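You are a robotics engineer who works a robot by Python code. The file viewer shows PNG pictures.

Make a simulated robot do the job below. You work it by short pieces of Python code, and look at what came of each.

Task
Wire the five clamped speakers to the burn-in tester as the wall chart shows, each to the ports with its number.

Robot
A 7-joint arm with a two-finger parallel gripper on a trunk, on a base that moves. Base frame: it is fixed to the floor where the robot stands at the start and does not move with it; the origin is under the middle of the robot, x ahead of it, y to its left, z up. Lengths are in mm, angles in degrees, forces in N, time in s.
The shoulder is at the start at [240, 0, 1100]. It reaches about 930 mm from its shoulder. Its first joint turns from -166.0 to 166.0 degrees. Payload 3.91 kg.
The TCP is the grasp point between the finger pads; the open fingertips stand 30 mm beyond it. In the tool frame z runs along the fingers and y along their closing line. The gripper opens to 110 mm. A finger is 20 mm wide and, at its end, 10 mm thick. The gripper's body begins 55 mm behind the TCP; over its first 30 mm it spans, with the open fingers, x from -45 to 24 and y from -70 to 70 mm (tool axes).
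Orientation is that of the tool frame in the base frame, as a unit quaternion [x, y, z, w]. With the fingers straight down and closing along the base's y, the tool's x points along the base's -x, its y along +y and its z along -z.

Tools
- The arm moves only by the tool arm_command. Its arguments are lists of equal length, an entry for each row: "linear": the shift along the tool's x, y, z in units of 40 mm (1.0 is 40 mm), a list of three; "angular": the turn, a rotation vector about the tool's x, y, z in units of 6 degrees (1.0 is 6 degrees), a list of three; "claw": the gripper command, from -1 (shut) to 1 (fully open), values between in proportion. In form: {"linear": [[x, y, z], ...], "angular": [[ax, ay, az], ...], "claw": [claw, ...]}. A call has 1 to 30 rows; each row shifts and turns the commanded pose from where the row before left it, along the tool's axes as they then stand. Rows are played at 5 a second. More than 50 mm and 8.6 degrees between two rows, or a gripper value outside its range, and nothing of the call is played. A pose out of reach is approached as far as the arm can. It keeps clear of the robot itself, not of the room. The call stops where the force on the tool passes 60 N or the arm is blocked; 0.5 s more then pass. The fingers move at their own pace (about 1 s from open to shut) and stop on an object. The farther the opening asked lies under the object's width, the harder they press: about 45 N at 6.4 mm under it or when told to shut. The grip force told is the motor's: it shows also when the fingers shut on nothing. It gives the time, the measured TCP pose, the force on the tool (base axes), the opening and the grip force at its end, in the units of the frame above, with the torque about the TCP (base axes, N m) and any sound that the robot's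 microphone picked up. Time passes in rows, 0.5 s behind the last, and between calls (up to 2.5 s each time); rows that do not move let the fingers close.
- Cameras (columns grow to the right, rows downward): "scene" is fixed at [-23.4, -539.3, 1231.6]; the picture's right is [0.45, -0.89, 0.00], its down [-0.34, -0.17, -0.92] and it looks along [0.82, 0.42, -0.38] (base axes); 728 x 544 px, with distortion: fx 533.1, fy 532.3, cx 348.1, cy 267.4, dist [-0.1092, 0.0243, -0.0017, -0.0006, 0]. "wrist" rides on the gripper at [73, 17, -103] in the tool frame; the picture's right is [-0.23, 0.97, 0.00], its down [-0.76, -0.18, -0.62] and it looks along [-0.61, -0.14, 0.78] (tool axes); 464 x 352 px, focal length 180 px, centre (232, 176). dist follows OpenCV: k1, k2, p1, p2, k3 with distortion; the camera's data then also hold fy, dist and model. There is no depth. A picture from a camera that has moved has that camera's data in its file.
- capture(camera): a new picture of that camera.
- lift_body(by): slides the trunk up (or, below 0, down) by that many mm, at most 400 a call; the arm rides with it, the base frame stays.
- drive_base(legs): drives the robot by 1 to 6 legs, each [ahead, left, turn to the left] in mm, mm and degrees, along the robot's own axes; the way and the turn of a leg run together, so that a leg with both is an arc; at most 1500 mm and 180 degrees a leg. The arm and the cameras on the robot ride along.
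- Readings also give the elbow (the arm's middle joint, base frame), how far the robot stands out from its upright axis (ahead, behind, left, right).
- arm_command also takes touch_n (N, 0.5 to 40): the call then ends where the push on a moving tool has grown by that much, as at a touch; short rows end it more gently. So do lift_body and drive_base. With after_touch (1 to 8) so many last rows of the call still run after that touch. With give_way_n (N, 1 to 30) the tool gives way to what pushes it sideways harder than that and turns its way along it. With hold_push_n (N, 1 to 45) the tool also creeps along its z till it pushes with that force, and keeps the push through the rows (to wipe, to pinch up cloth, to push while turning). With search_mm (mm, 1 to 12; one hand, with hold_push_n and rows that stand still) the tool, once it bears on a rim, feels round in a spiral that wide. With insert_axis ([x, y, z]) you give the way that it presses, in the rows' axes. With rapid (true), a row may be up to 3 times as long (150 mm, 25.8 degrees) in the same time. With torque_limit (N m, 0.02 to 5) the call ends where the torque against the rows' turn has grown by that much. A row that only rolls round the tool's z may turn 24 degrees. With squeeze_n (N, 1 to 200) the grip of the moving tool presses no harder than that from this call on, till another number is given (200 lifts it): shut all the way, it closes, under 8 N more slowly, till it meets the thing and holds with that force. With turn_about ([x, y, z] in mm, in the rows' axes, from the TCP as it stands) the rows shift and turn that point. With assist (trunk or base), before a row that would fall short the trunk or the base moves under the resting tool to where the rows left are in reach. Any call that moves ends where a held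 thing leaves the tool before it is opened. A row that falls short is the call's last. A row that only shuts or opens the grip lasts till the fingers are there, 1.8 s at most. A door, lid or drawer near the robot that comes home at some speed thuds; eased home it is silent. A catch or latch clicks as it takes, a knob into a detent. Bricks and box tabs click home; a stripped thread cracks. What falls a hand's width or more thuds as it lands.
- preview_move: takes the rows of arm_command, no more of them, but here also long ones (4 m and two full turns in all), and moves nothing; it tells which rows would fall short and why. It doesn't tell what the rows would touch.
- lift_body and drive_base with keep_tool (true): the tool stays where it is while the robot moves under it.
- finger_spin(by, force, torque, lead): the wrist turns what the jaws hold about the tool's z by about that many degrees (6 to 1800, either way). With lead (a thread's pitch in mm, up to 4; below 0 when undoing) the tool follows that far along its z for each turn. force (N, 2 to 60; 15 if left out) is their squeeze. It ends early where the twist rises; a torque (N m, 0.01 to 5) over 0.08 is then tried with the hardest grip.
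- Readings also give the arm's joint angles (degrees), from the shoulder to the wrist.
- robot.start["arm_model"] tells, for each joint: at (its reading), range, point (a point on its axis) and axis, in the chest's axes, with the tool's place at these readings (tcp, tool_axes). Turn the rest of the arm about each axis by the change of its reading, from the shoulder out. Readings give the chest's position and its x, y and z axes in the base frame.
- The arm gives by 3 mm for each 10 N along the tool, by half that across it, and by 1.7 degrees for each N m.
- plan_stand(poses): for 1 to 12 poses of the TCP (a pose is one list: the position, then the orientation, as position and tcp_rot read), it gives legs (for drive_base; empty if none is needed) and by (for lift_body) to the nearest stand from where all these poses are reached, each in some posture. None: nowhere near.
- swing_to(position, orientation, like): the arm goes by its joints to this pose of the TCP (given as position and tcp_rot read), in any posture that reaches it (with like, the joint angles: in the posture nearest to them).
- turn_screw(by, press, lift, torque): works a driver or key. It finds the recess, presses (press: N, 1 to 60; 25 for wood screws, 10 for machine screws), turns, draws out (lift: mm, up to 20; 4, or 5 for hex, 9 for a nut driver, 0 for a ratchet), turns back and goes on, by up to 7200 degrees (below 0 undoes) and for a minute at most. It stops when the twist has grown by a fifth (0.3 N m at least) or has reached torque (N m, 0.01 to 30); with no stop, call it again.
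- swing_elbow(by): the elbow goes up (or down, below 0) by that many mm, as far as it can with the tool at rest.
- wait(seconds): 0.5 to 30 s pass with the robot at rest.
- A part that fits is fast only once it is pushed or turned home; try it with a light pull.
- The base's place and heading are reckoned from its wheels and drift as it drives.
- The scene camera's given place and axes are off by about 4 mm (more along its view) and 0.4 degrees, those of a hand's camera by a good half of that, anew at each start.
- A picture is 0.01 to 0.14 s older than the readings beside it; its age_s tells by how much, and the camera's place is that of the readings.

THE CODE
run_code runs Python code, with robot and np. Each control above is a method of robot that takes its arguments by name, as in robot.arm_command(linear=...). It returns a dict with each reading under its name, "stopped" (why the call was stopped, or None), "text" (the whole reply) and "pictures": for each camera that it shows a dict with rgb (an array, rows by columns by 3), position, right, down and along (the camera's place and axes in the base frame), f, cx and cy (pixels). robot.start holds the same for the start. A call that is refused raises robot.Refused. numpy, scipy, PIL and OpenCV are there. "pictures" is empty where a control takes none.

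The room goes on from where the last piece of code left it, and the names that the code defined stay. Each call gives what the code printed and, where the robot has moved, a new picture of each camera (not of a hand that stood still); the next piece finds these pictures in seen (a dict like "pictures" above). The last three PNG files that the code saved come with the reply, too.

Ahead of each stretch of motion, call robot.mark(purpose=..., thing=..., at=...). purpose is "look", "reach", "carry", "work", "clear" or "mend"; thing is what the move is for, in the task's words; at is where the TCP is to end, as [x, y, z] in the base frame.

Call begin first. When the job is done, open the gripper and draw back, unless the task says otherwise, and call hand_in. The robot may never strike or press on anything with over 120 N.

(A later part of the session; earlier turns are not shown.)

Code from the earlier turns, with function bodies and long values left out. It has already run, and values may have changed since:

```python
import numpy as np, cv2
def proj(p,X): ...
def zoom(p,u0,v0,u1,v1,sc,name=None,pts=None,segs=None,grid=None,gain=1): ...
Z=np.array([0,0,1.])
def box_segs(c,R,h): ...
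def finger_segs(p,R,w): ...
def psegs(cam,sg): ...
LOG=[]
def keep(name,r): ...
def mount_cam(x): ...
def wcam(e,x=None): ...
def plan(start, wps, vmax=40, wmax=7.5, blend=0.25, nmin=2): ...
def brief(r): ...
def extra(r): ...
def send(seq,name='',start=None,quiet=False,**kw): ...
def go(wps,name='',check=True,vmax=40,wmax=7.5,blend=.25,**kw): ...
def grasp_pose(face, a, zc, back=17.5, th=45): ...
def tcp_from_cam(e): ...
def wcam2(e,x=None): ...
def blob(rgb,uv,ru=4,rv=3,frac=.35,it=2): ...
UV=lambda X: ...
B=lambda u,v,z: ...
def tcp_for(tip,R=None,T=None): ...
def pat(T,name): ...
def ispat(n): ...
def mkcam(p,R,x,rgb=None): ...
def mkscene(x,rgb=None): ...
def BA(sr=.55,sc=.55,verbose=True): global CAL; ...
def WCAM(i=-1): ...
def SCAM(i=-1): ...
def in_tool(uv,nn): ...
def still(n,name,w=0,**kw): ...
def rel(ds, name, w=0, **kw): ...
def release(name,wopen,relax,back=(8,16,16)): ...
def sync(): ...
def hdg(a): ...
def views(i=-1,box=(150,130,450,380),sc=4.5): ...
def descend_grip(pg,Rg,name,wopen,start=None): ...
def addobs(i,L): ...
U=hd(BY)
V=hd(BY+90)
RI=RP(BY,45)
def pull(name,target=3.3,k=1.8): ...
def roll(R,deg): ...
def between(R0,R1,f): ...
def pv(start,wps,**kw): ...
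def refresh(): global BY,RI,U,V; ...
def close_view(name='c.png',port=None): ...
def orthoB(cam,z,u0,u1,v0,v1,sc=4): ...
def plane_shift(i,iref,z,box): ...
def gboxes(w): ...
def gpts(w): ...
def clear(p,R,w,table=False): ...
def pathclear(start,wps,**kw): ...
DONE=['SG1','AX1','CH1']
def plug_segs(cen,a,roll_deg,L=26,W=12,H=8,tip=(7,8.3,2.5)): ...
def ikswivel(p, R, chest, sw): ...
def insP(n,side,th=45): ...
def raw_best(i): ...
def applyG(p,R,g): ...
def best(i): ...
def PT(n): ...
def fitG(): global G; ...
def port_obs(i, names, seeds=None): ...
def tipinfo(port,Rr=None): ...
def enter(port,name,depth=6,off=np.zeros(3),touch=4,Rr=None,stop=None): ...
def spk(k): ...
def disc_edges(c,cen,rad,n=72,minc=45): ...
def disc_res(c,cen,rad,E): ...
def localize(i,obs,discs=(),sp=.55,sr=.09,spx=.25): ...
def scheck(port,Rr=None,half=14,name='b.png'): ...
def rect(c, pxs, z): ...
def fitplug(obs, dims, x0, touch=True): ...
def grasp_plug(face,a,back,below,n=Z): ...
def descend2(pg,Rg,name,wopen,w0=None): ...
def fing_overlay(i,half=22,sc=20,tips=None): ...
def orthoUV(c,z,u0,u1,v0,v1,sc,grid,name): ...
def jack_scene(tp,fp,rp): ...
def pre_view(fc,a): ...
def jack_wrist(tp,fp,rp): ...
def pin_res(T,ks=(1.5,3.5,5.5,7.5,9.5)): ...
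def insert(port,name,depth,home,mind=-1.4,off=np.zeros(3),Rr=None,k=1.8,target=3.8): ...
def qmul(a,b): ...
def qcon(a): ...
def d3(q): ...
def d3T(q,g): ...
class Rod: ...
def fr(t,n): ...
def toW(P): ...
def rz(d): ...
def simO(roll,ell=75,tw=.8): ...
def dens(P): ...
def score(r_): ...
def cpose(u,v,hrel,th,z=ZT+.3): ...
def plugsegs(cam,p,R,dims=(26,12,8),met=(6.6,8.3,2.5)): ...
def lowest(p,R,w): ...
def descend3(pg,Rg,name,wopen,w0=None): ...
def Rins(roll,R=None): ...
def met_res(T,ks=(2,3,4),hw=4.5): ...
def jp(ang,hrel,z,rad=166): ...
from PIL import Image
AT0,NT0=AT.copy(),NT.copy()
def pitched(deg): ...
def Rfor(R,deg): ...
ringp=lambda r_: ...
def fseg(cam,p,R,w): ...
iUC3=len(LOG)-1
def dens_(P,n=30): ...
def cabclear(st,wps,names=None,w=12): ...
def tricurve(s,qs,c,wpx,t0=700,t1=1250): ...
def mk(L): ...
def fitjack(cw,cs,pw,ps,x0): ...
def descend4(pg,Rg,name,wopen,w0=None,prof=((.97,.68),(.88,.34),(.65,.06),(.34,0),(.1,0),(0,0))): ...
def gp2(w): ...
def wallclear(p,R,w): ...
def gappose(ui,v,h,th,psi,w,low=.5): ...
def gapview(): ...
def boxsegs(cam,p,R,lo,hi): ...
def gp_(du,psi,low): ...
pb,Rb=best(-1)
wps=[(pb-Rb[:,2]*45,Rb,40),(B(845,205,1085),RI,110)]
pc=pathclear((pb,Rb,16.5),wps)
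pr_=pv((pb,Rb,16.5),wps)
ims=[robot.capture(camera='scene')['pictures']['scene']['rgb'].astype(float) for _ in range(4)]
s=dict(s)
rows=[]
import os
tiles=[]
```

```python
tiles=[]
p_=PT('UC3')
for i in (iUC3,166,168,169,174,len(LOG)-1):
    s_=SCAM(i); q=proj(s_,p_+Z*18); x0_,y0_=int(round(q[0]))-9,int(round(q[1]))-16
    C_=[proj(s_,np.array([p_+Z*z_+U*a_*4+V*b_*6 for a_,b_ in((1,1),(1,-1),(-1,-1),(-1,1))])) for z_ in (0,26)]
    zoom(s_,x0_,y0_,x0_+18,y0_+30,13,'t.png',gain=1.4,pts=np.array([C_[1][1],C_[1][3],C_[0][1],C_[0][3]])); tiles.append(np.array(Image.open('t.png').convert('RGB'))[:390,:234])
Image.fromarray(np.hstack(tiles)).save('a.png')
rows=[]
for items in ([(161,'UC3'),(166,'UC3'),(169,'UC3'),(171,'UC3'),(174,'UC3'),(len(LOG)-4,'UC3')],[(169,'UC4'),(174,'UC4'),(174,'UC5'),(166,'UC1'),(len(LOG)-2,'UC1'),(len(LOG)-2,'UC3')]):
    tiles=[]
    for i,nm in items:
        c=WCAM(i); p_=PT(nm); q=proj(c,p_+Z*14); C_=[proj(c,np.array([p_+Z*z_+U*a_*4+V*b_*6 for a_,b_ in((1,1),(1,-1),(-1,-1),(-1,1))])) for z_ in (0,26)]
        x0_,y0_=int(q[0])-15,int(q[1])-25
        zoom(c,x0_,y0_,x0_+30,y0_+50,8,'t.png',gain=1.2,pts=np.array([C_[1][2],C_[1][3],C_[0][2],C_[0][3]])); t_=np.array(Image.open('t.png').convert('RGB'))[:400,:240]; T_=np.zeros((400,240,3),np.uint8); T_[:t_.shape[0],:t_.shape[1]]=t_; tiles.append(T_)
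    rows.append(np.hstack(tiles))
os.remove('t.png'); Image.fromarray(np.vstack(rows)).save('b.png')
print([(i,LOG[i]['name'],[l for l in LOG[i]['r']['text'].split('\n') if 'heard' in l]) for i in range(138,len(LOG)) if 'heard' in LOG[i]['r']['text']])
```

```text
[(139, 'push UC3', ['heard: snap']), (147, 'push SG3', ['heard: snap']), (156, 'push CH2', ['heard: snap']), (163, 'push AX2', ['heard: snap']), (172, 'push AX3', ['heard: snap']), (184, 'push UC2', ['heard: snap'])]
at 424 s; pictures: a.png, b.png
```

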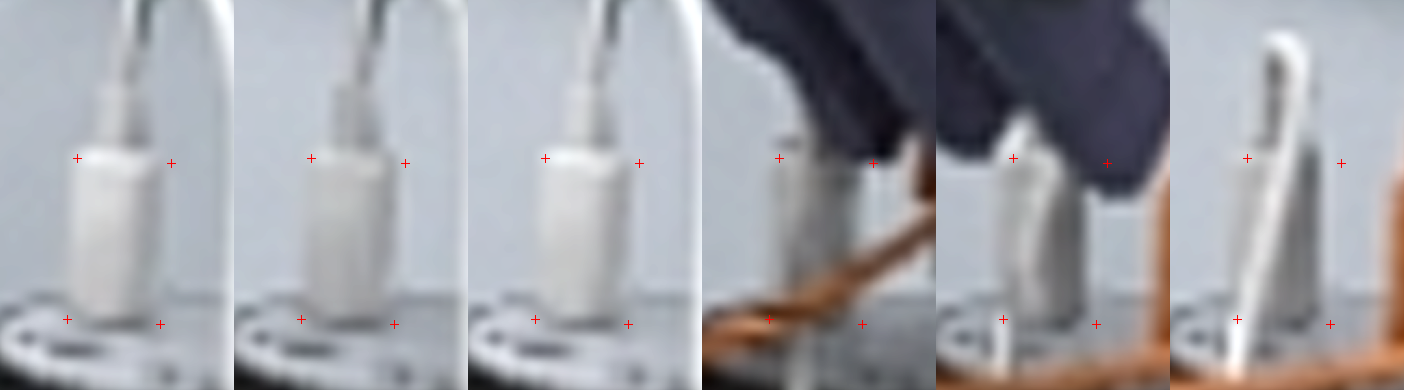

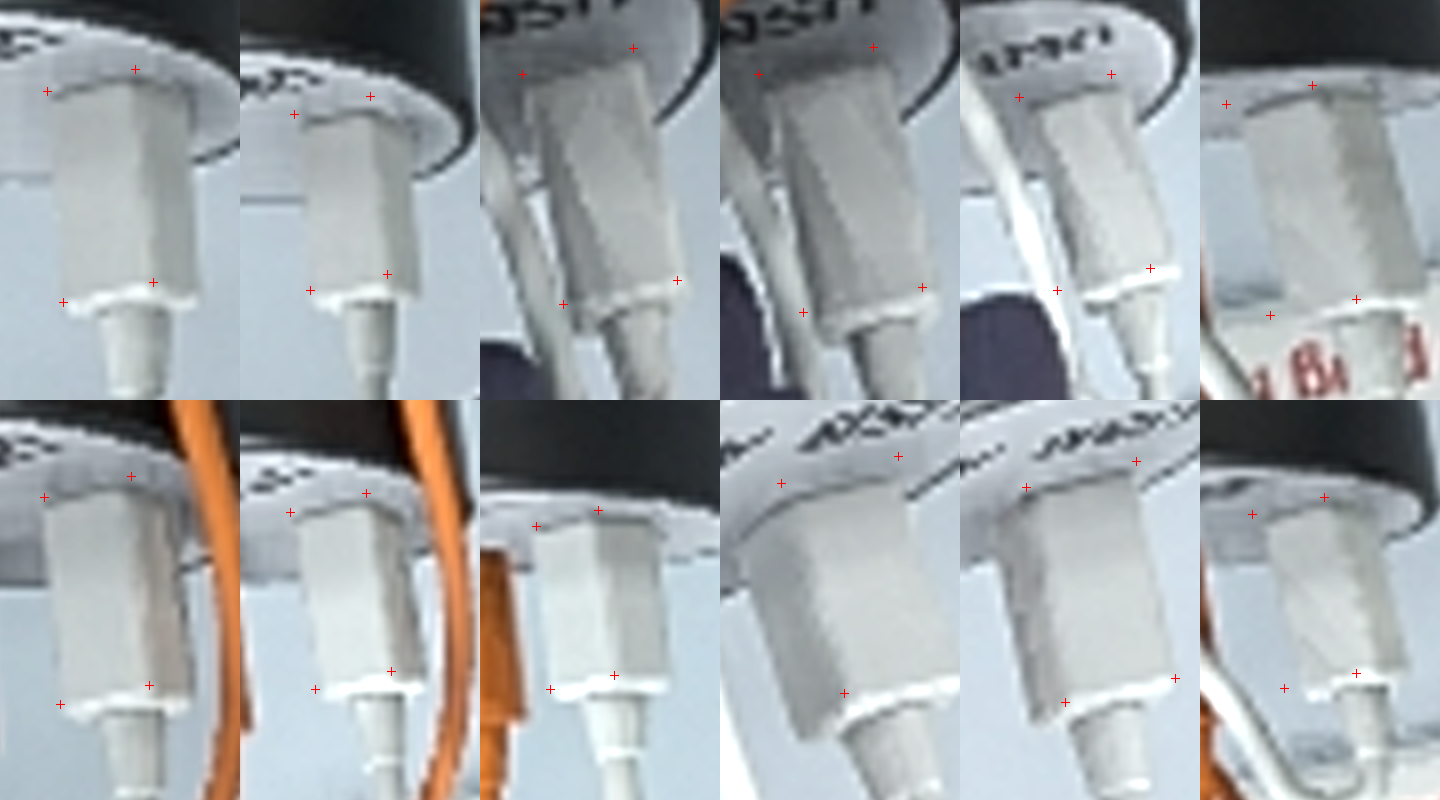

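```python
idx=[161,166,[i for i,L_ in enumerate(LOG) if L_['name']=='carry UC2'][-1],len(LOG)-2]; print([LOG[i]['name'] for i in idx])
tiles=[]; p_=PT('UC3')
for i in idx:
    localize(i,[],discs=(3,))
    c=WCAM(i); q=proj(c,p_+Z*13); C_=[proj(c,np.array([p_+Z*z_+U*a_*4+V*b_*6 for a_,b_ in((1,1),(1,-1),(-1,-1),(-1,1))])) for z_ in (.5,26.5)]
    x0_,y0_=int(q[0])-13,int(q[1])-21; col=[]
    for pts_ in (None,np.array([C_[1][2],C_[1][3],C_[1][0],C_[0][2],C_[0][3],C_[0][0]])):
        zoom(c,x0_,y0_,x0_+28,y0_+42,13,'t.png',gain=1.2,pts=pts_); col.append(np.array(Image.open('t.png').convert('RGB'))[:546,:364])
    tiles.append(np.vstack(col))
os.remove('t.png'); Image.fromarray(np.hstack(tiles)).save('a.png')
```

```text
['carry AX2', 'release AX2', 'carry UC2', 'release']
   loc [ 0.08 -0.39  0.45] [-0.02 -0.    0.  ]  {3: 35} cost 2.4
   loc [-0.04  0.05 -0.57] [ 0.03 -0.   -0.  ]  {3: 30} cost 2.4
   loc [ 0.12 -0.13 -0.03] [ 0.02 -0.02  0.01]  {3: 29} cost 28.0
   loc [-1.44 -0.24  0.97] [-0.12  0.12 -0.06]  {3: 29} cost 40.4
at 424 s; pictures: a.png
```

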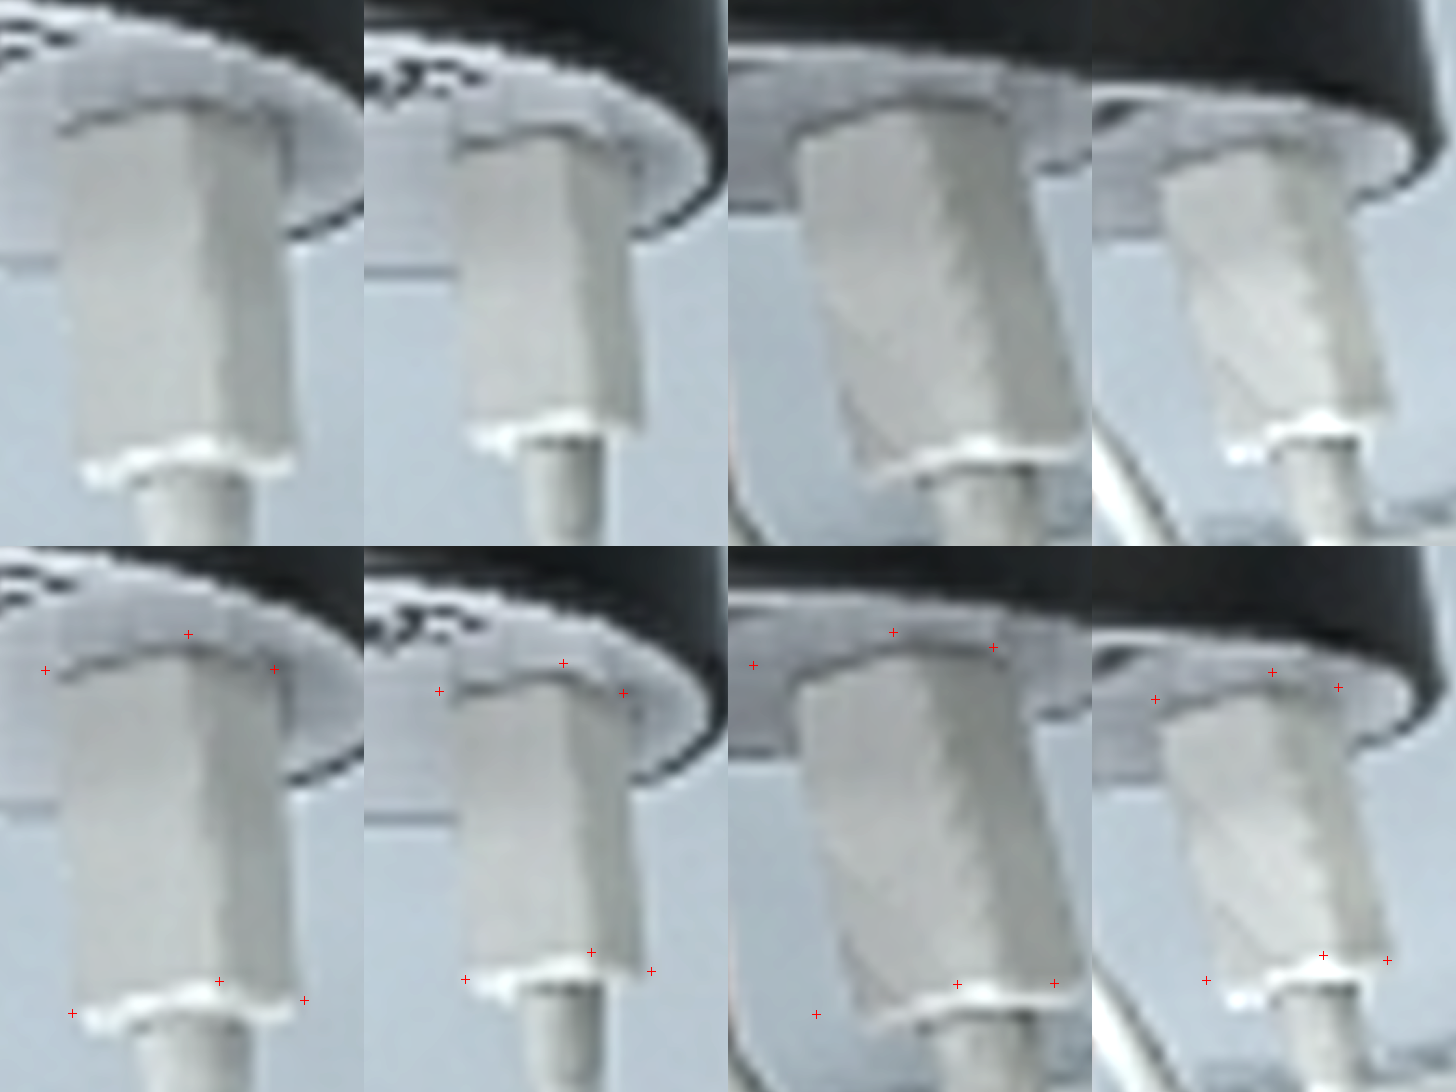

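Request:
hand_in()

```text
Handed in.
```

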